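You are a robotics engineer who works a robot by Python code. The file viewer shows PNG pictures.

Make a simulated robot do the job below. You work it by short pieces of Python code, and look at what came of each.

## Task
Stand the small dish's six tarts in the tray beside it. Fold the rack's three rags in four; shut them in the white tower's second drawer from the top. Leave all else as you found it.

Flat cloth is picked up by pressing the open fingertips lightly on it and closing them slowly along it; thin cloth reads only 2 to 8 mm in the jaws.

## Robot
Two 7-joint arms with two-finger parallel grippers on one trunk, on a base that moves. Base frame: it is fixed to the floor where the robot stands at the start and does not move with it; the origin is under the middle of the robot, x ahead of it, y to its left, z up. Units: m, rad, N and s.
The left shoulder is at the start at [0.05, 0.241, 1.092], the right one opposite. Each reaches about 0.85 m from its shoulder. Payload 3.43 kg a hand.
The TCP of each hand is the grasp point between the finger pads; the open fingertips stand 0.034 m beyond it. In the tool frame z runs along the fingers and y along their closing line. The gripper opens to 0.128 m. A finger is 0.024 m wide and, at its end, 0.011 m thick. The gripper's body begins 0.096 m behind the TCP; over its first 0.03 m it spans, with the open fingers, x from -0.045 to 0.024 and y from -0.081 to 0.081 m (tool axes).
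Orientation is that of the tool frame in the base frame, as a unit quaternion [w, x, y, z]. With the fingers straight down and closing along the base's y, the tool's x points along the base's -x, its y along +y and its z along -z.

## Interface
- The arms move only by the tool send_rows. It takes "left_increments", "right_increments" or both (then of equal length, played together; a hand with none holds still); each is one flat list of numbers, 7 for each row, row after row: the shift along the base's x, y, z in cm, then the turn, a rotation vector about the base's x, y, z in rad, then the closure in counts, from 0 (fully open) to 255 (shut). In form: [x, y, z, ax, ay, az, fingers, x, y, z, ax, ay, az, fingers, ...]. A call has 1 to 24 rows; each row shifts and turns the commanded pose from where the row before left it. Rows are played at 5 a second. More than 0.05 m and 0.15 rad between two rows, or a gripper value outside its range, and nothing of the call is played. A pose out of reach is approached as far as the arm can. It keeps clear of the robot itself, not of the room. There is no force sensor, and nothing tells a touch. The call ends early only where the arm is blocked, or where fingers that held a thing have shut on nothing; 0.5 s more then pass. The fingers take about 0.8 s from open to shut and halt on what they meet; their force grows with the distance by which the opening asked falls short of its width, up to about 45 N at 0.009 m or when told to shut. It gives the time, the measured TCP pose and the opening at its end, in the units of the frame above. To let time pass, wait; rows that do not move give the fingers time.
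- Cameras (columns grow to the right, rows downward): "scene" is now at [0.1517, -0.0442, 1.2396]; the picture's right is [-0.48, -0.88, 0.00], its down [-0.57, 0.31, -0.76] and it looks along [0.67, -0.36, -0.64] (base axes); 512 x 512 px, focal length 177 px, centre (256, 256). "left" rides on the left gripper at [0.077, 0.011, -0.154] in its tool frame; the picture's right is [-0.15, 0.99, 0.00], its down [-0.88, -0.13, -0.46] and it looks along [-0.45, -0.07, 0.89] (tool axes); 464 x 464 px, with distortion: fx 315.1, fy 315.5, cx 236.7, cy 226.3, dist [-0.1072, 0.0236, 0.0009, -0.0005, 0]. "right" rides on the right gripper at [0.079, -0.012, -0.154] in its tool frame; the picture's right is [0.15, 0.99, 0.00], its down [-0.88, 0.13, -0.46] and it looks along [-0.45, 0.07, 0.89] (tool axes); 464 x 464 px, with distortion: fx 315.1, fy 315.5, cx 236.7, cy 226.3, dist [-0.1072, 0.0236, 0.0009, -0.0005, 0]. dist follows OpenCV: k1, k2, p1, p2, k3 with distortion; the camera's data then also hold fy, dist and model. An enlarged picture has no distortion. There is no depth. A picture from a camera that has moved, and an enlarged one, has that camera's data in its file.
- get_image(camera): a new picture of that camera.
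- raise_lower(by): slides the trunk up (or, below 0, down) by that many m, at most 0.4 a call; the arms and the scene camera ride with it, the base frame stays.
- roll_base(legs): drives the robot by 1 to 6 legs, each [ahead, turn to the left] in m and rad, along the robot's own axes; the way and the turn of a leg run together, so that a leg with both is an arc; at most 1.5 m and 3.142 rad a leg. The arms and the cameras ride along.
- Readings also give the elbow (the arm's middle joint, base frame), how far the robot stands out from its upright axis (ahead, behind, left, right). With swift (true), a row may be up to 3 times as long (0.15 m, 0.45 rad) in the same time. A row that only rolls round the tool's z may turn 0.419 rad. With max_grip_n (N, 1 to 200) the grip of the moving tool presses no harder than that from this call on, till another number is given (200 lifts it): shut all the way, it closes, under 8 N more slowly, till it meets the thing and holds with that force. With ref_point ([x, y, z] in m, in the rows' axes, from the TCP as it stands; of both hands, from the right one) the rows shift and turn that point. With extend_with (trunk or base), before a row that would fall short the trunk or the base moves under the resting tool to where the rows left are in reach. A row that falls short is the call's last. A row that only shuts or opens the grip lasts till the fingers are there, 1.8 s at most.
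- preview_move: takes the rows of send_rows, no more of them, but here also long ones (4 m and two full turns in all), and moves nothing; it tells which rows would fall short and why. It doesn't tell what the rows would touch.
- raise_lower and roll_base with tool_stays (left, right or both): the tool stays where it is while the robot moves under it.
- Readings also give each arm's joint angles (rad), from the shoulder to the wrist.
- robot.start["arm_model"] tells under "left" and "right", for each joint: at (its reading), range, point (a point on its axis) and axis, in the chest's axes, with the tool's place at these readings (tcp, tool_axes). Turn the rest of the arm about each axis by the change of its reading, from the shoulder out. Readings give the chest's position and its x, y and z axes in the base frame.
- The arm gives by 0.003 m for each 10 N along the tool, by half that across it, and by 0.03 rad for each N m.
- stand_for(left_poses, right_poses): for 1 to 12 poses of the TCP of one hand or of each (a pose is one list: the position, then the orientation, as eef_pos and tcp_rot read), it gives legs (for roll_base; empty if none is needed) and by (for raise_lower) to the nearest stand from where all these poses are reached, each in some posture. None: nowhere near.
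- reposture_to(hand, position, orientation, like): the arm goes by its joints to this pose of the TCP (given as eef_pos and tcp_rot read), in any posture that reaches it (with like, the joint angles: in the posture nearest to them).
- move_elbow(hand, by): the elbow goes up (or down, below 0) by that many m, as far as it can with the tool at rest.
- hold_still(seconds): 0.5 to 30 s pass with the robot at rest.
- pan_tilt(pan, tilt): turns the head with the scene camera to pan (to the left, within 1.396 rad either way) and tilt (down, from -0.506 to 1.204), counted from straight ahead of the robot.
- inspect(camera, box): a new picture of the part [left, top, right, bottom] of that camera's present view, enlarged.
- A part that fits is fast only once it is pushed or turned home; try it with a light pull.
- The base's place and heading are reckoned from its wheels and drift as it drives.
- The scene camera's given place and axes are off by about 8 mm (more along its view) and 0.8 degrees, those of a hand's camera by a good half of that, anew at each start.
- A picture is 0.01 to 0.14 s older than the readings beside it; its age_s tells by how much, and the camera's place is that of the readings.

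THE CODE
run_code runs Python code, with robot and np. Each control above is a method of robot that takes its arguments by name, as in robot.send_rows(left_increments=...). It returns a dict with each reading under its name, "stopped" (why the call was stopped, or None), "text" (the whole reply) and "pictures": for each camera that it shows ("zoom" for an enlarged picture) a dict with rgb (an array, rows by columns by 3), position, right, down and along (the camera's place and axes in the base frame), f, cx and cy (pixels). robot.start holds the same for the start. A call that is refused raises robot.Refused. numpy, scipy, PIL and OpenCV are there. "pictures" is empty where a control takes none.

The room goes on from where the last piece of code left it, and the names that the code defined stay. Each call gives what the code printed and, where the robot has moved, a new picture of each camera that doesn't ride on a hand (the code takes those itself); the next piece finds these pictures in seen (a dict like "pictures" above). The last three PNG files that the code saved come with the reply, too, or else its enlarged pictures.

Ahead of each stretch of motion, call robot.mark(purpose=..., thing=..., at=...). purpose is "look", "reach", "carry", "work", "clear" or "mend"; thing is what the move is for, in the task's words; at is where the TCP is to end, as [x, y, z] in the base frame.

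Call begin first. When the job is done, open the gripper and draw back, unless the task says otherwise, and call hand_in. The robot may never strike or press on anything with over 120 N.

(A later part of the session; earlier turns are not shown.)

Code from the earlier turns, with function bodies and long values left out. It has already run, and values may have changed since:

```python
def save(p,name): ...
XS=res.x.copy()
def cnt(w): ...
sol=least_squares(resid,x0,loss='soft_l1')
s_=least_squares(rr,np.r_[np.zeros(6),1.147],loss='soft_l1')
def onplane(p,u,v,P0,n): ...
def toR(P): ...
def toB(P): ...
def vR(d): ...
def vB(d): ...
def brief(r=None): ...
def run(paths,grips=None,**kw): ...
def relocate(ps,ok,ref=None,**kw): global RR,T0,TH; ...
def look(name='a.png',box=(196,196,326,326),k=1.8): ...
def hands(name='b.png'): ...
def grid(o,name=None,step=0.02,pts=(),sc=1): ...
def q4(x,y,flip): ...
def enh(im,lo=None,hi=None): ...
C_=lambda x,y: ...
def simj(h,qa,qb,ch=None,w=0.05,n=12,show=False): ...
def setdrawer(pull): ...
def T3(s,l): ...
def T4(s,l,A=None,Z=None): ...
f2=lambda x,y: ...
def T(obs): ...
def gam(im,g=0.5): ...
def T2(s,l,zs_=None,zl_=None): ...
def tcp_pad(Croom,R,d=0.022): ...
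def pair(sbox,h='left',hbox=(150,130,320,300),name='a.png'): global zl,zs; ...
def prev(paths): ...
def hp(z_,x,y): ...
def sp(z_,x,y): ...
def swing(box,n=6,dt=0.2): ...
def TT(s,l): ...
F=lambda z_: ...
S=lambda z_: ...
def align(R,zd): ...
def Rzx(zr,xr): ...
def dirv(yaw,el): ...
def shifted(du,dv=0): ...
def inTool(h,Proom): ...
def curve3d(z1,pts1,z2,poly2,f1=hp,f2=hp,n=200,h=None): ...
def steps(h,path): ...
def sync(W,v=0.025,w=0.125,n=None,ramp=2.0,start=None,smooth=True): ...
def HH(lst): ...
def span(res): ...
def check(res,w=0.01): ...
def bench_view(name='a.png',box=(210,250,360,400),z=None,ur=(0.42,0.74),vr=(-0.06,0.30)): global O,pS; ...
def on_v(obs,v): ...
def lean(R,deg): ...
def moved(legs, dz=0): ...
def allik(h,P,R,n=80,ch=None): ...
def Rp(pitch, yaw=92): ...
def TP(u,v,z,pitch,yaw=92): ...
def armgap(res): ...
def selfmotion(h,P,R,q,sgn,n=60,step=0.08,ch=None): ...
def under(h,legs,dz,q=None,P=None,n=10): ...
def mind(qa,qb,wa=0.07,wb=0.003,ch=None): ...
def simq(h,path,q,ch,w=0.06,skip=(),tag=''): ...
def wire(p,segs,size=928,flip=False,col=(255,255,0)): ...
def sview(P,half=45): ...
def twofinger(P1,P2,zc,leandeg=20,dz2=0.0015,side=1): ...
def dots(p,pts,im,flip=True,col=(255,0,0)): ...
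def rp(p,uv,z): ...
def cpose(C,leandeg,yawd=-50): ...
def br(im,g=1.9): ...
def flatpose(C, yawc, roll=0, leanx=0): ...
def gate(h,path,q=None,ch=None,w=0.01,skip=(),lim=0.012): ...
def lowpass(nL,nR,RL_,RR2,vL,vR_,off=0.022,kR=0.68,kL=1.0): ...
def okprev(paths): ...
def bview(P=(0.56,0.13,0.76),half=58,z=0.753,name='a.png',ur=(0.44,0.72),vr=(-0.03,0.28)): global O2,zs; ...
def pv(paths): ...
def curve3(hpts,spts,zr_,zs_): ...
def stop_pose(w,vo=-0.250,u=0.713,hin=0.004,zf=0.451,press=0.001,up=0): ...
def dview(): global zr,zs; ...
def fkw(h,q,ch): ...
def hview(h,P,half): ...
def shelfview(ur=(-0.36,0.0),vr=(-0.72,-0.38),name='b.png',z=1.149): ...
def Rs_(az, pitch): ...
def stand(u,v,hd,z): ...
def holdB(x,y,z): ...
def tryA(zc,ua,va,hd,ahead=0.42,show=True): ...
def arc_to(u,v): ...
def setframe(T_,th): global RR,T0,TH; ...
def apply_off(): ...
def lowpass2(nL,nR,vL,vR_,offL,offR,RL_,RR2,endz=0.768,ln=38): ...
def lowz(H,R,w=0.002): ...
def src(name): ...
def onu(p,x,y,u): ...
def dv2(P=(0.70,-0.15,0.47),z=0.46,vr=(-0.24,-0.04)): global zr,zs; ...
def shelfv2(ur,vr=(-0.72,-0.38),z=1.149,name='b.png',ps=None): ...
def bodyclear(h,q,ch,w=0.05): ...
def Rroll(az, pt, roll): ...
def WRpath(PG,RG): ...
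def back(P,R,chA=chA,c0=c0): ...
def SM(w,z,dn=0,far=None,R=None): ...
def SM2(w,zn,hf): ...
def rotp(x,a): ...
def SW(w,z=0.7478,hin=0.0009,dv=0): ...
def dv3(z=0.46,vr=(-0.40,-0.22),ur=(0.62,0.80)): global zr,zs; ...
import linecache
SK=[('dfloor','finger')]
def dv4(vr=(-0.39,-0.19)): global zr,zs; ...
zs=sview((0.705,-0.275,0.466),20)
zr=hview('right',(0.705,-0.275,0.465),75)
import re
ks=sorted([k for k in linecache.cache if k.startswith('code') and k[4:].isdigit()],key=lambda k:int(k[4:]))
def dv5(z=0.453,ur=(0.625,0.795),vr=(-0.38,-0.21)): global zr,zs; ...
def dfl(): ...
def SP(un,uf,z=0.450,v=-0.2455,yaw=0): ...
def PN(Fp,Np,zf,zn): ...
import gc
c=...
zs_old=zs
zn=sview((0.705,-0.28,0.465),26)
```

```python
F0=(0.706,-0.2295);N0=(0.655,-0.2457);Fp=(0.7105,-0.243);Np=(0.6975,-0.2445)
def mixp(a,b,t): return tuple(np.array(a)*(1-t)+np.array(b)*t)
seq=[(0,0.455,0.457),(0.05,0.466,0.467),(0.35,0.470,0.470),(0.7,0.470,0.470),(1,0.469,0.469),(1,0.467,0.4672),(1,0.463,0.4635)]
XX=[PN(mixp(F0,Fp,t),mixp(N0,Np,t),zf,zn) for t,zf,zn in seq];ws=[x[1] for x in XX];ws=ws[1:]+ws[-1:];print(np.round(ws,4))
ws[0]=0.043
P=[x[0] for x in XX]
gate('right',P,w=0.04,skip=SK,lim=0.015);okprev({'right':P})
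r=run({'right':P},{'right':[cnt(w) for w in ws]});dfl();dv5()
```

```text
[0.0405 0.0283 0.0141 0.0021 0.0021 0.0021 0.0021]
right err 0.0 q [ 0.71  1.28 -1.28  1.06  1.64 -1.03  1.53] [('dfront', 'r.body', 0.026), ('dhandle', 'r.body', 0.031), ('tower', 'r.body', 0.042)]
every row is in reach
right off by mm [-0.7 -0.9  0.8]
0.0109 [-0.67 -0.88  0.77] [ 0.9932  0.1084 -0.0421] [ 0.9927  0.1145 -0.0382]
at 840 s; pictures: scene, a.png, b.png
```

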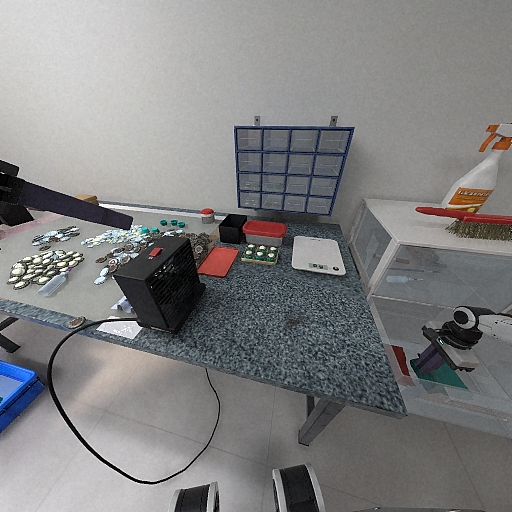

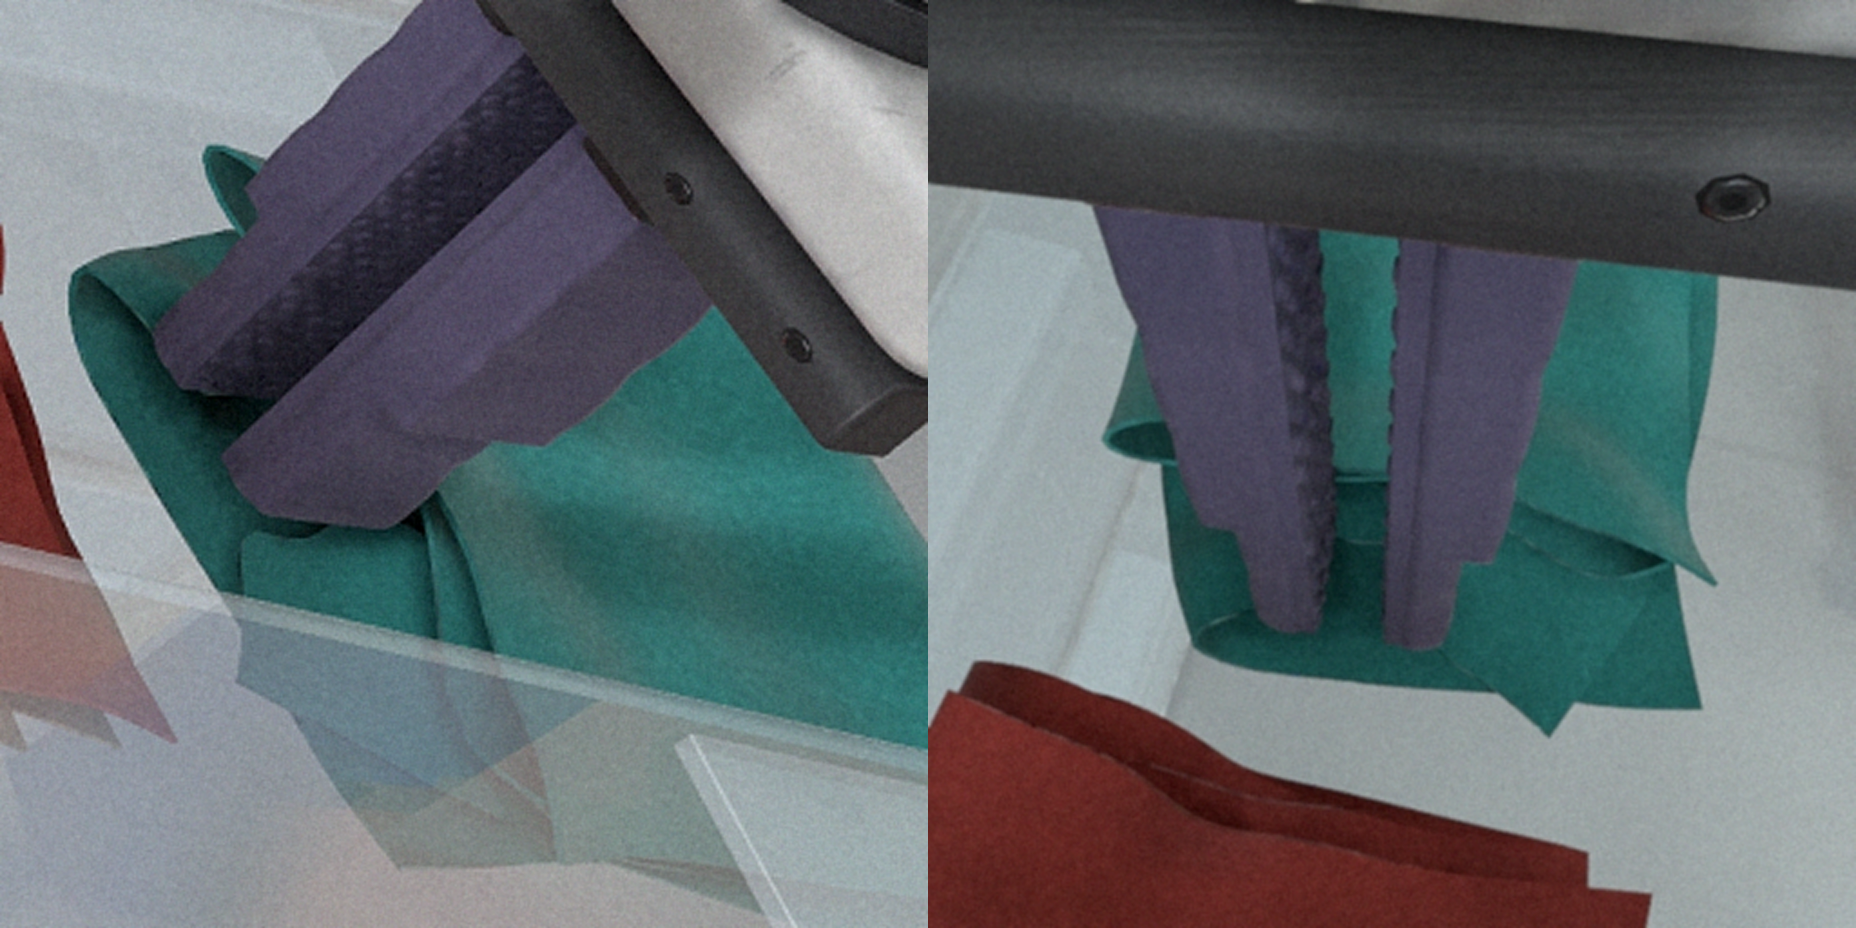

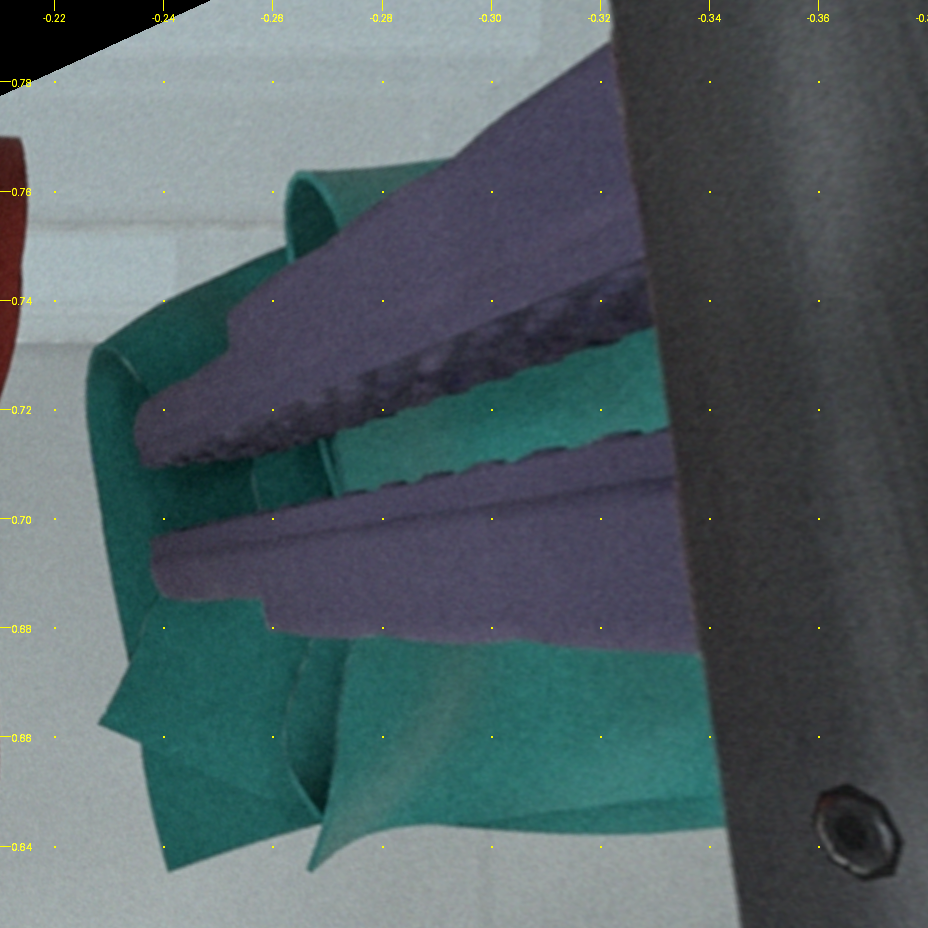

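```python
Fp=(0.7105,-0.2425);Np=(0.6995,-0.2435)
P=[PN(Fp,Np,z,z+0.0003)[0] for z in (0.463,0.462,0.459,0.455,0.451,0.4485)]
r=run({'right':P},{'right':255});dfl();dv5()
```

```text
right off by mm [-0.5 -0.4  2.3]
0.0 [-0.53 -0.44  2.26] [ 0.9956  0.0886 -0.0309] [ 0.9955  0.0905 -0.0272]
at 841 s; pictures: scene, a.png, b.png
```

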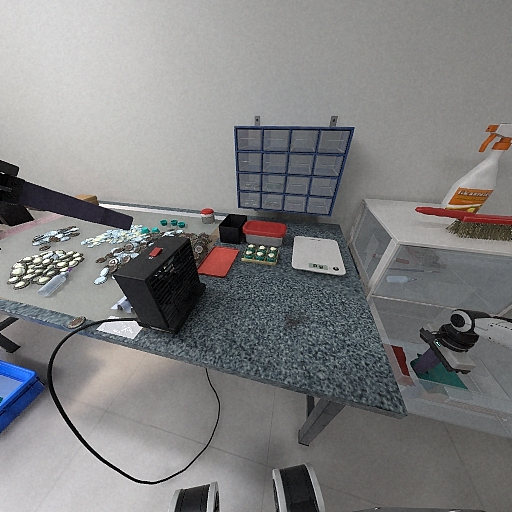

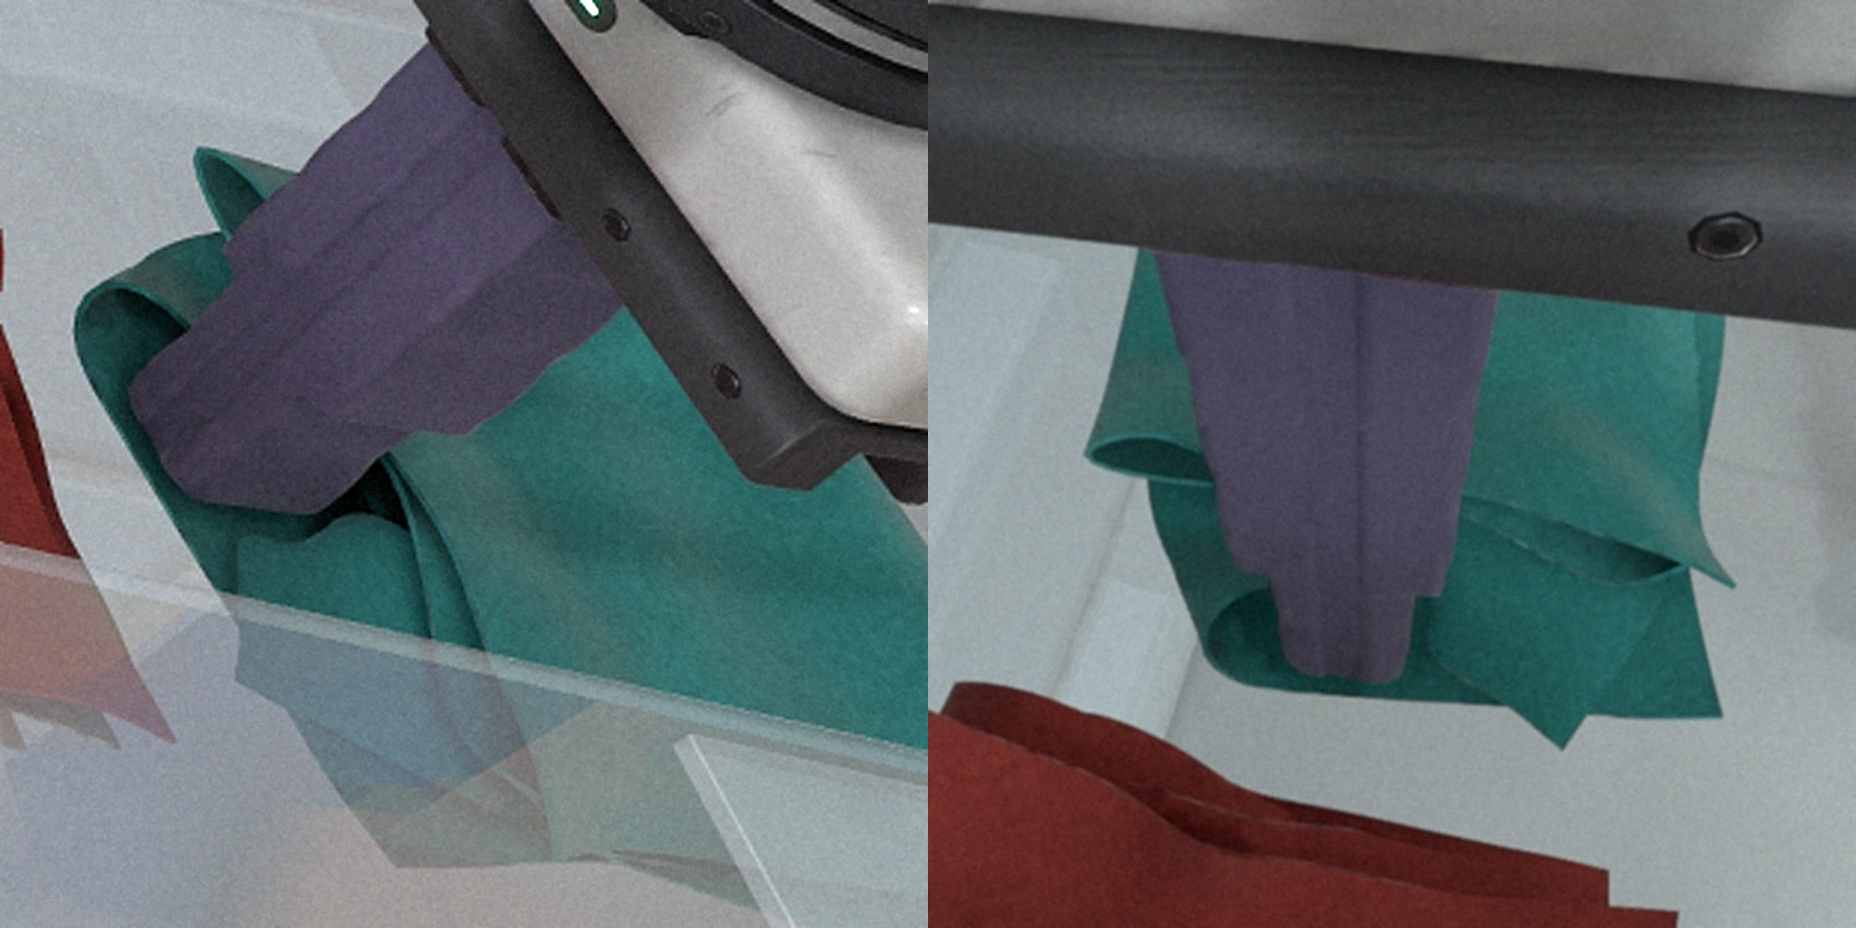

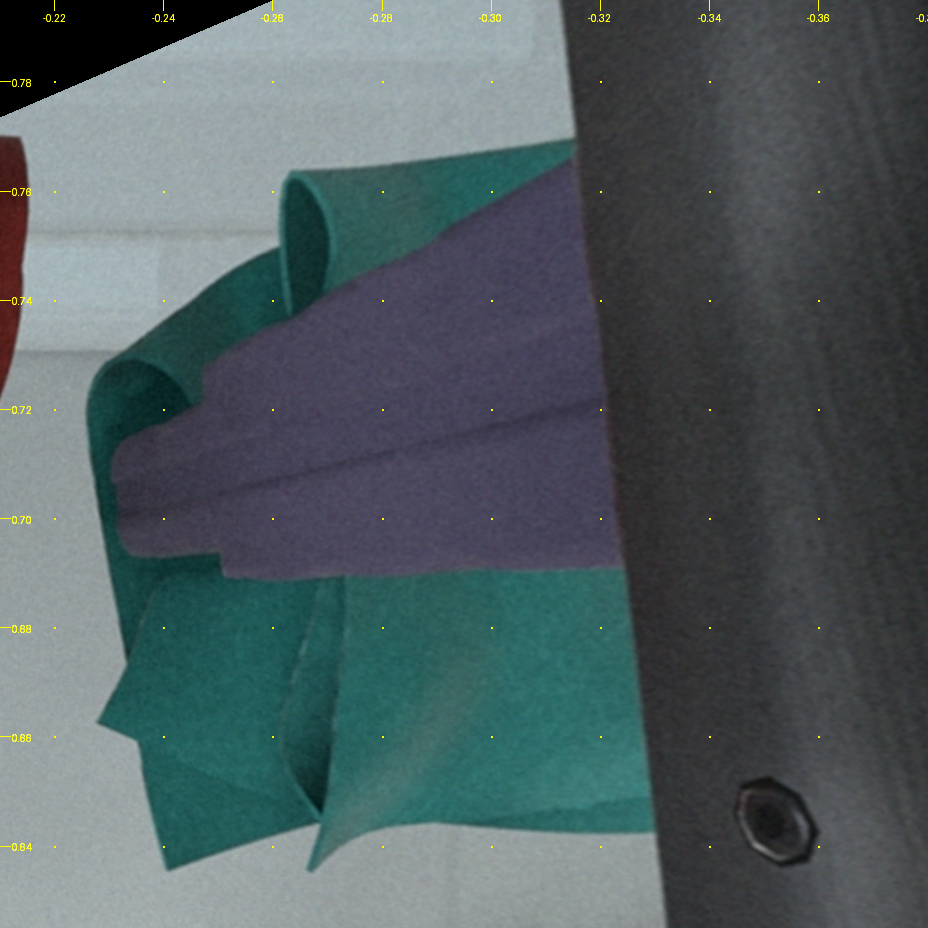

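```python
Ns=[(0.6995,-0.2435),(0.694,-0.244),(0.688,-0.2446),(0.684,-0.245),(0.680,-0.2454),(0.677,-0.2457)]
XX=[PN(Fp,n_,0.4487,0.4487+0.0003*(0.7105-n_[0])/0.011*0.6) for n_ in Ns];ws=[max(x[1],0.012) for x in XX];ws=ws[1:]+ws[-1:];print(np.round(ws,4))
r=run({'right':[x[0] for x in XX]},{'right':[cnt(w) for w in ws]});dfl();dv5()
```

```text
[0.012  0.012  0.0156 0.0196 0.0227 0.0227]
right off by mm [ 0.8 -0.6  1.7]
0.0226 [ 0.83 -0.63  1.73] [ 0.996   0.0886 -0.0133] [ 0.9953  0.0951 -0.0163]
at 843 s; pictures: scene, a.png, b.png
```

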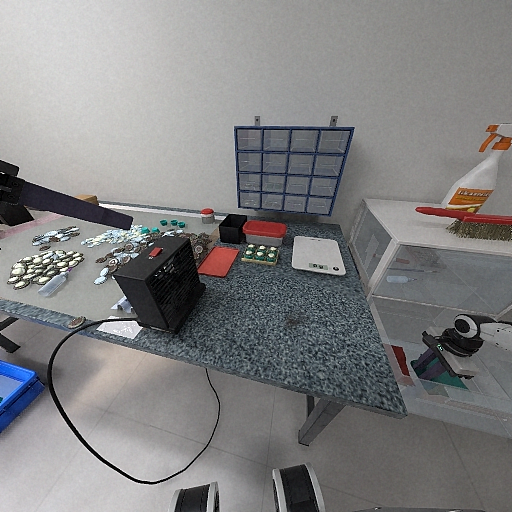

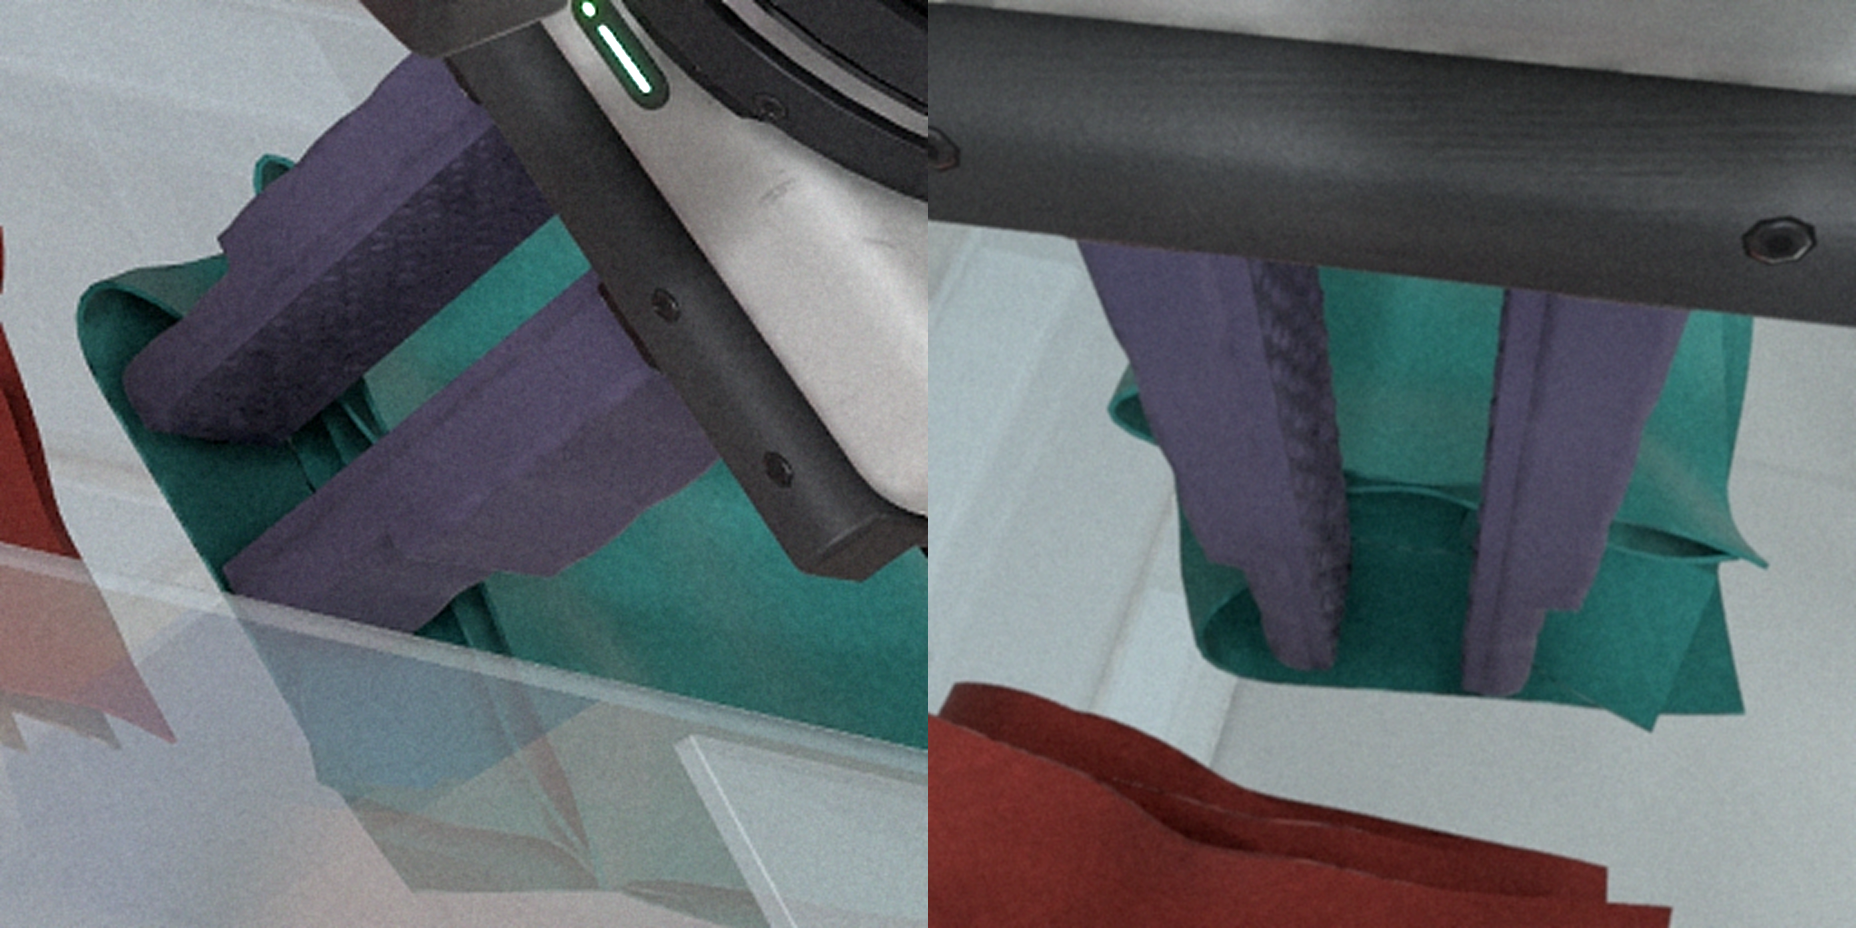

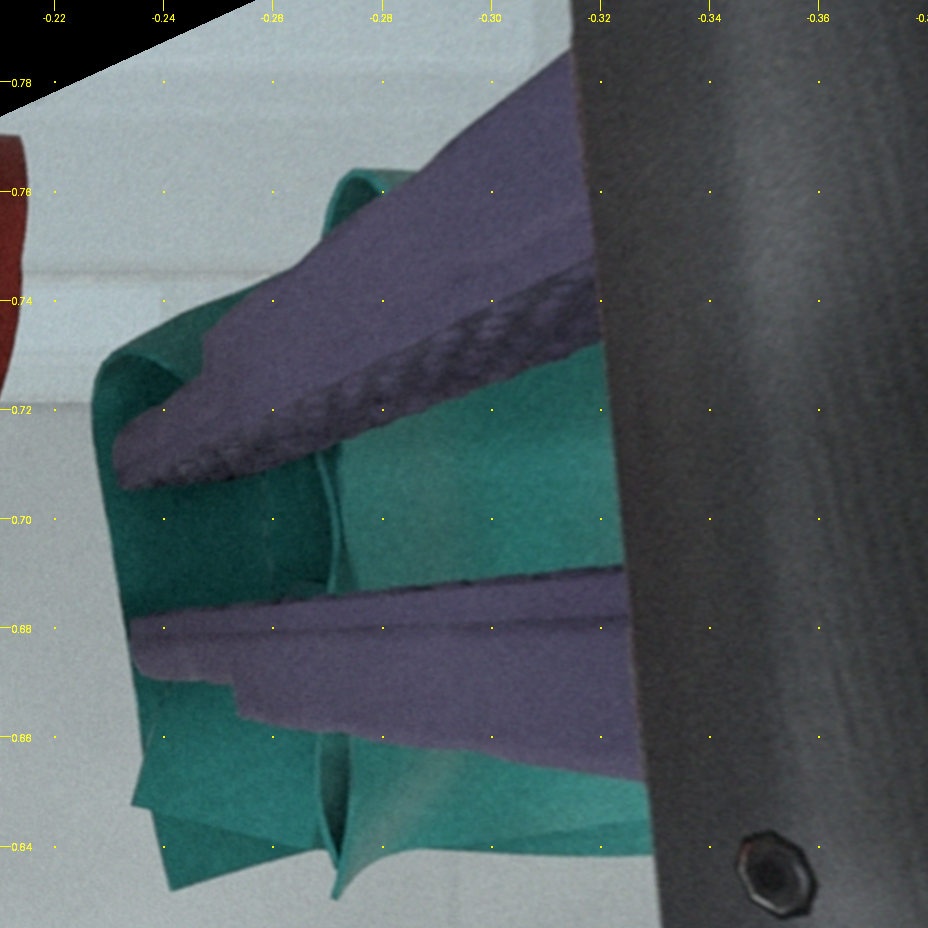

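```python
Ns=[(0.677,-0.2457),(0.673,-0.2458),(0.669,-0.2459),(0.665,-0.246),(0.662,-0.246)]
XX=[PN(Fp,n_,0.4487,0.4487+0.0003*(0.7105-n_[0])/0.011*0.6) for n_ in Ns];ws=[max(x[1],0.012) for x in XX];ws=ws[1:]+ws[-1:];print(np.round(ws,4))
r=run({'right':[x[0] for x in XX]},{'right':[cnt(w) for w in ws]});dfl();dv5(ur=(0.61,0.78))
```

```text
[0.0266 0.0306 0.0346 0.0376 0.0376]
right off by mm [ 0.9 -1.1  1.5]
0.0371 [ 0.91 -1.1   1.51] [ 0.9973  0.0715 -0.0156] [ 0.9973  0.072  -0.0163]
at 844 s; pictures: scene, a.png, b.png
```

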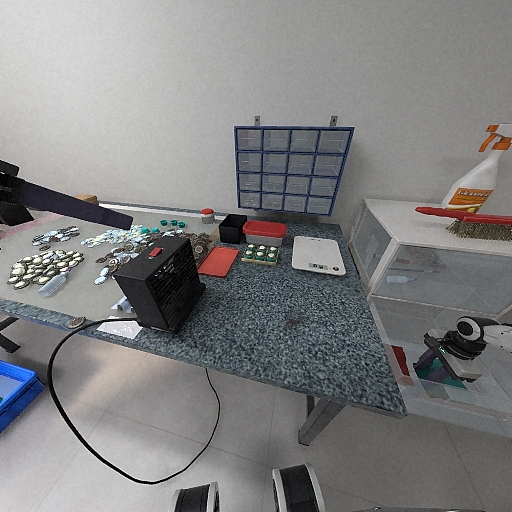

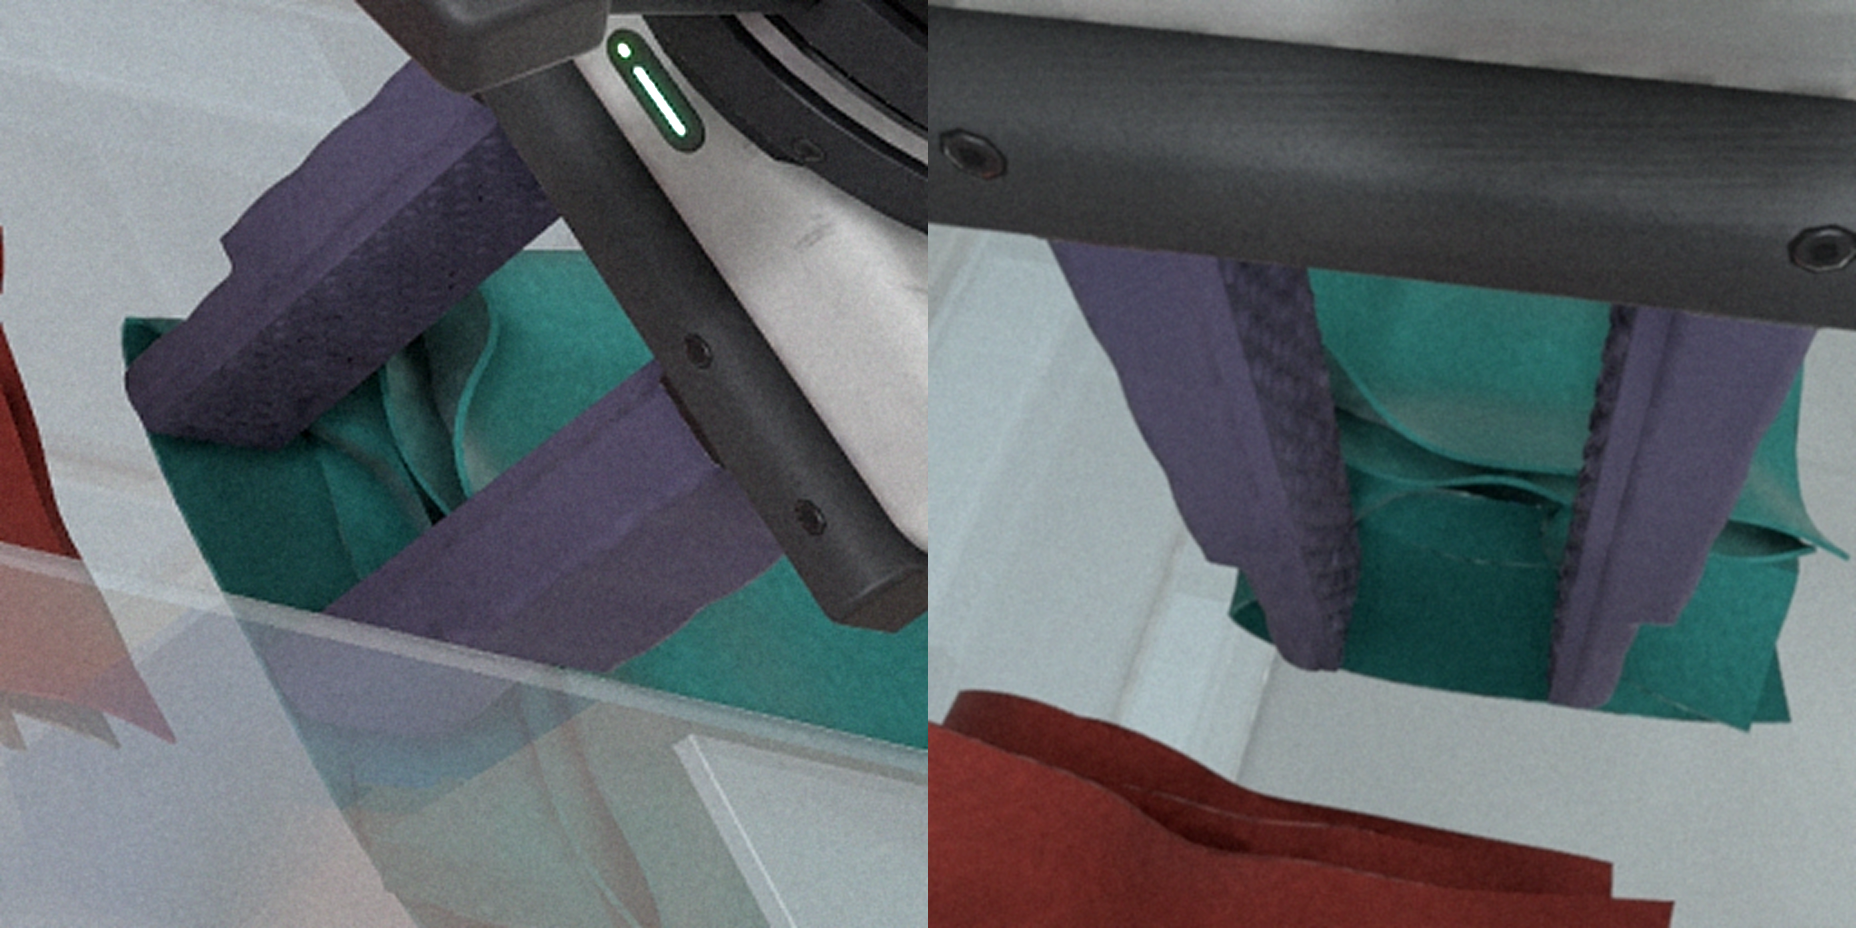

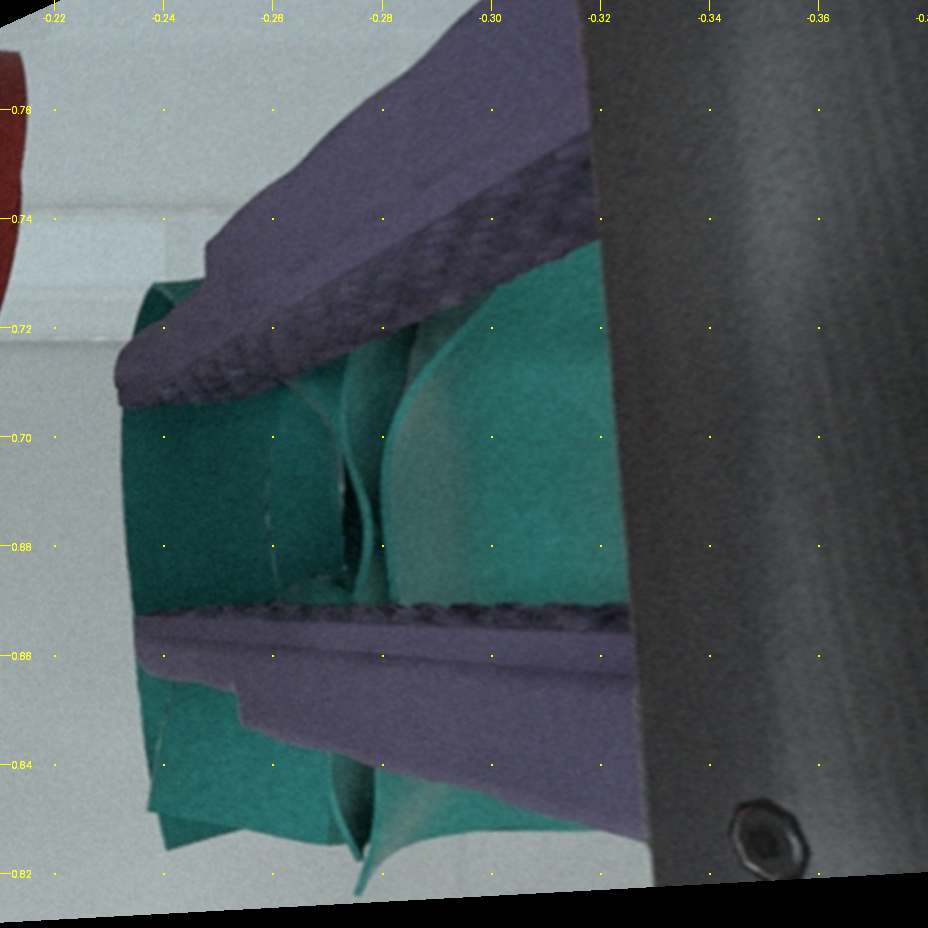

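```python
Np=(0.662,-0.246)
P=[PN(Fp,Np,z,z+0.0008)[0] for z in (0.452,0.458,0.467,0.478,0.49,0.50)]
r=run({'right':P},{'right':cnt(0.0376)});dfl();dv5(ur=(0.61,0.78))
```

```text
0.0371 [-0.77 -0.85  0.2 ] [ 0.9973  0.0715 -0.0172] [ 0.9973  0.072  -0.0165]
at 846 s; pictures: scene, a.png, b.png
```

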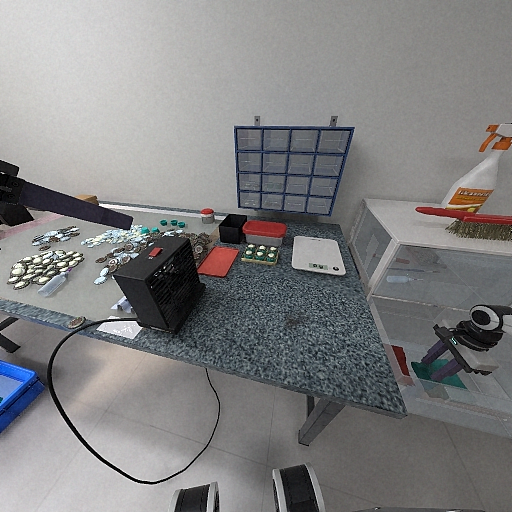

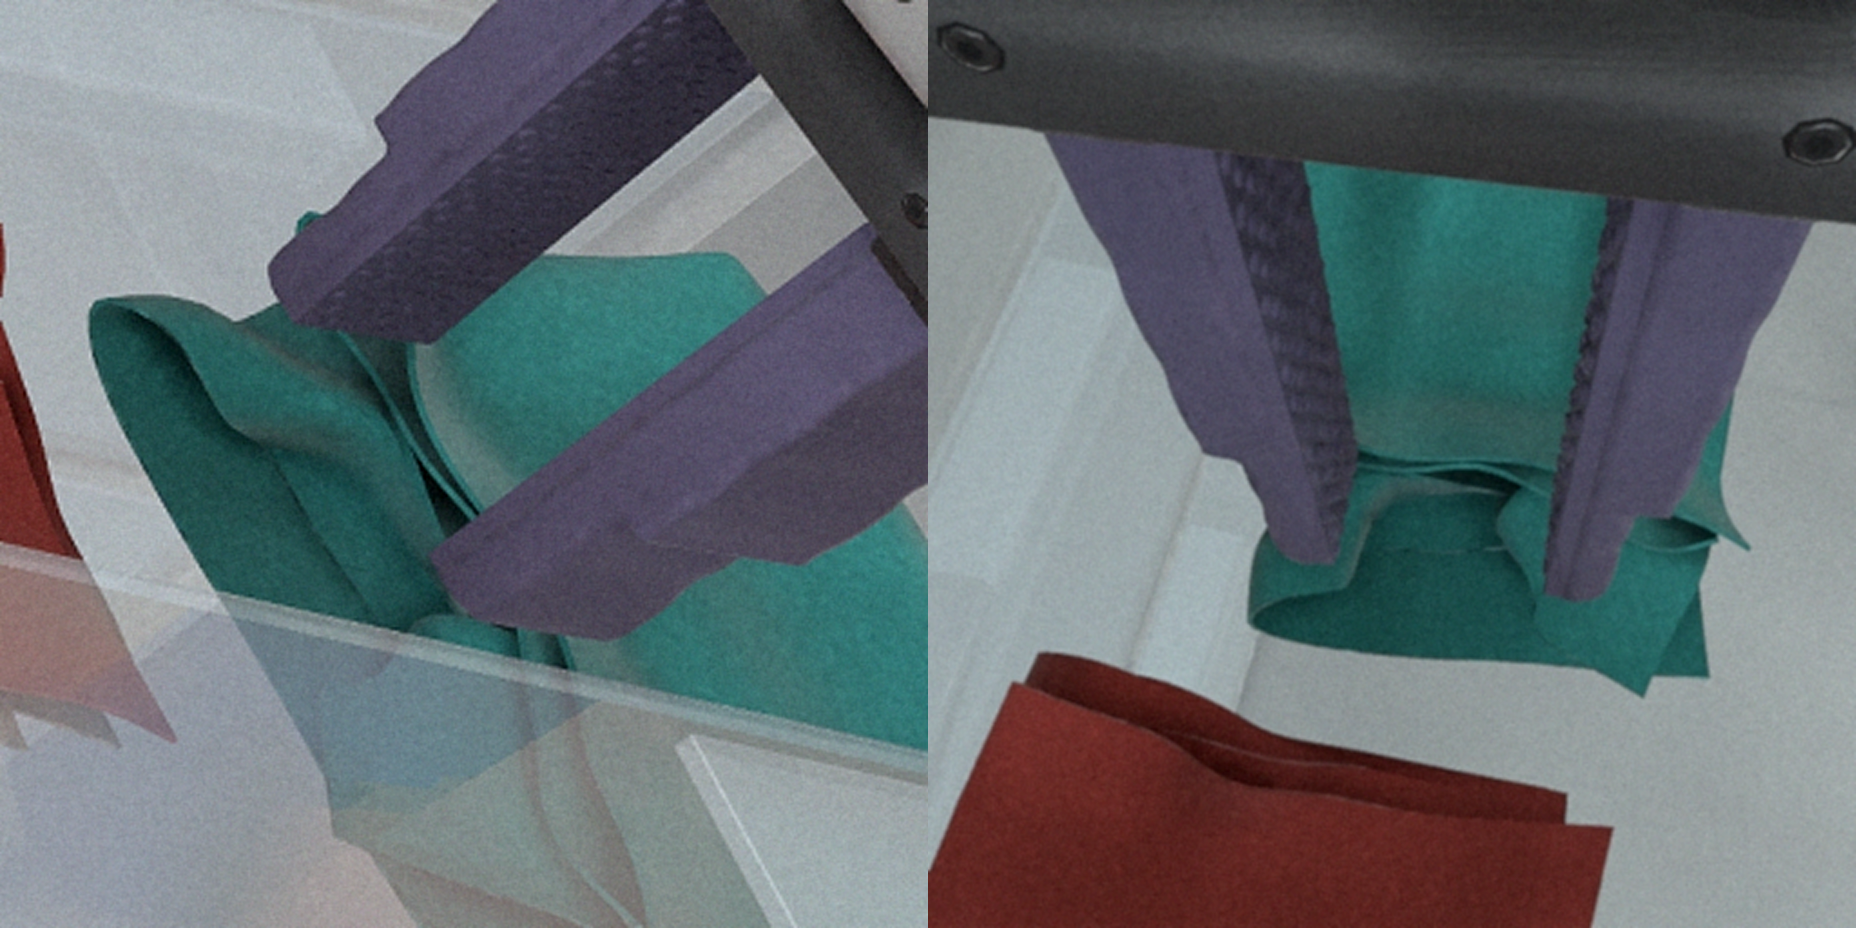

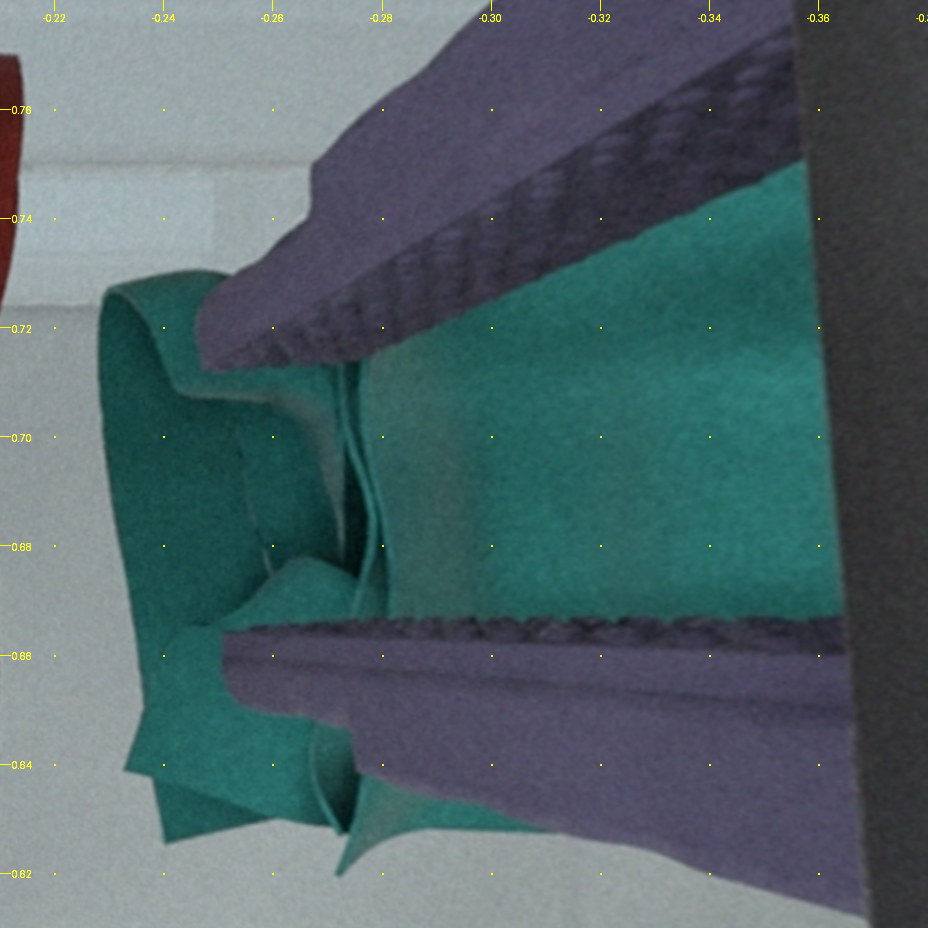

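```python
zs=sview((0.69,-0.275,0.466),22);zr=hview('right',(0.685,-0.272,0.462),75)
save(br(np.hstack([S(zs),F(zr)]),1.8),'a.png')
print(src('mind'));print(src('RT'));print(src('Rtool'));print(src('allik'));print(src('dirv'));print(src('Rzx'))
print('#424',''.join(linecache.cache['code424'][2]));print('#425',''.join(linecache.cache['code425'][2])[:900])
```

```text
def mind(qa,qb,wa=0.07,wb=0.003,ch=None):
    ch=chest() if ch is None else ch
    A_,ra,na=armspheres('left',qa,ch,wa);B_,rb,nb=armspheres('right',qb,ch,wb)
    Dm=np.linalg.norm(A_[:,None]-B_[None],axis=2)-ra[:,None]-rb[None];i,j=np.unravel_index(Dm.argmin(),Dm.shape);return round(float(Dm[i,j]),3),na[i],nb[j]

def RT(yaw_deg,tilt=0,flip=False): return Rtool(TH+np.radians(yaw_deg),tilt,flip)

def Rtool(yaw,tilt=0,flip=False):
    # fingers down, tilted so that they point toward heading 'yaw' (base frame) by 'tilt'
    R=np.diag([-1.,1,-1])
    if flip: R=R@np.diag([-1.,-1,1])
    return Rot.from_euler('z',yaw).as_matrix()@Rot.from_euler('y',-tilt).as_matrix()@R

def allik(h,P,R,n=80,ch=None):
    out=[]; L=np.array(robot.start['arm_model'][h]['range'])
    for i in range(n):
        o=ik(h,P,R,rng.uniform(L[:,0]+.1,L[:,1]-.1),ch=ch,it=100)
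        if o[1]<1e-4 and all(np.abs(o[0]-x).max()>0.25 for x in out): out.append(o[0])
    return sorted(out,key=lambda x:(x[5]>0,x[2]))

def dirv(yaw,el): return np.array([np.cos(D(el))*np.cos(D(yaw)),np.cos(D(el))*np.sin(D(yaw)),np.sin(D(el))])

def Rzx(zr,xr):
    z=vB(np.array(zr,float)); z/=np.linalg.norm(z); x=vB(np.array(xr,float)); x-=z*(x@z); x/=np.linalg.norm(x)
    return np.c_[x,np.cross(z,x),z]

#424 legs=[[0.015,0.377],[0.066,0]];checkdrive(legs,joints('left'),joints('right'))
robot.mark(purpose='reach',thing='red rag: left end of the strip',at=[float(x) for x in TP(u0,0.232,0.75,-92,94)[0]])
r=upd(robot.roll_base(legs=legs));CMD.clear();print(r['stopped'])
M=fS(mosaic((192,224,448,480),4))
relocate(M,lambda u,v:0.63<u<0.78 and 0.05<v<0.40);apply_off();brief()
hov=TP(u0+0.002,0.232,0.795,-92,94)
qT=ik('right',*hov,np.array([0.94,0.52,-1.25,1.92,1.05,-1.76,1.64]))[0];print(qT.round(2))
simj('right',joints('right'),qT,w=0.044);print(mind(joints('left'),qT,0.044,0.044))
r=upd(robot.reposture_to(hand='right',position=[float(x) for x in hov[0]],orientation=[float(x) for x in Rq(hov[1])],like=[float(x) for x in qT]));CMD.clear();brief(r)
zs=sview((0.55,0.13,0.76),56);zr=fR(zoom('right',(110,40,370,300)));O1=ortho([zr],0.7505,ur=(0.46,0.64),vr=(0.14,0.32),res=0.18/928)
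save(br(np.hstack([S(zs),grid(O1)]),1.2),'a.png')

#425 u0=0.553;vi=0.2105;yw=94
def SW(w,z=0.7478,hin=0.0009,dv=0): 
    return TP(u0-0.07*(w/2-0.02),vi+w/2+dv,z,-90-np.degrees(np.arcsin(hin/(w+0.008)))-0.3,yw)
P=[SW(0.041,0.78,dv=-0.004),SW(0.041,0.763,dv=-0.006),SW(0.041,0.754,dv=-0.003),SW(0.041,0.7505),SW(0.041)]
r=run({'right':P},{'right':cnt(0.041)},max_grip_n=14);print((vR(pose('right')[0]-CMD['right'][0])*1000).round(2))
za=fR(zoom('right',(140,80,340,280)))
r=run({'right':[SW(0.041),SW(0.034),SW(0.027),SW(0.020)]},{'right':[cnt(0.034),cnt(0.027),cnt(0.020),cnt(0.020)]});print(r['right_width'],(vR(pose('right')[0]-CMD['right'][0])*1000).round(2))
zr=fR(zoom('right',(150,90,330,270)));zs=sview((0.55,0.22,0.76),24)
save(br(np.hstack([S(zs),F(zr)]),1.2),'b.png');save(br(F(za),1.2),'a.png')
at 846 s; pictures: a.png
```

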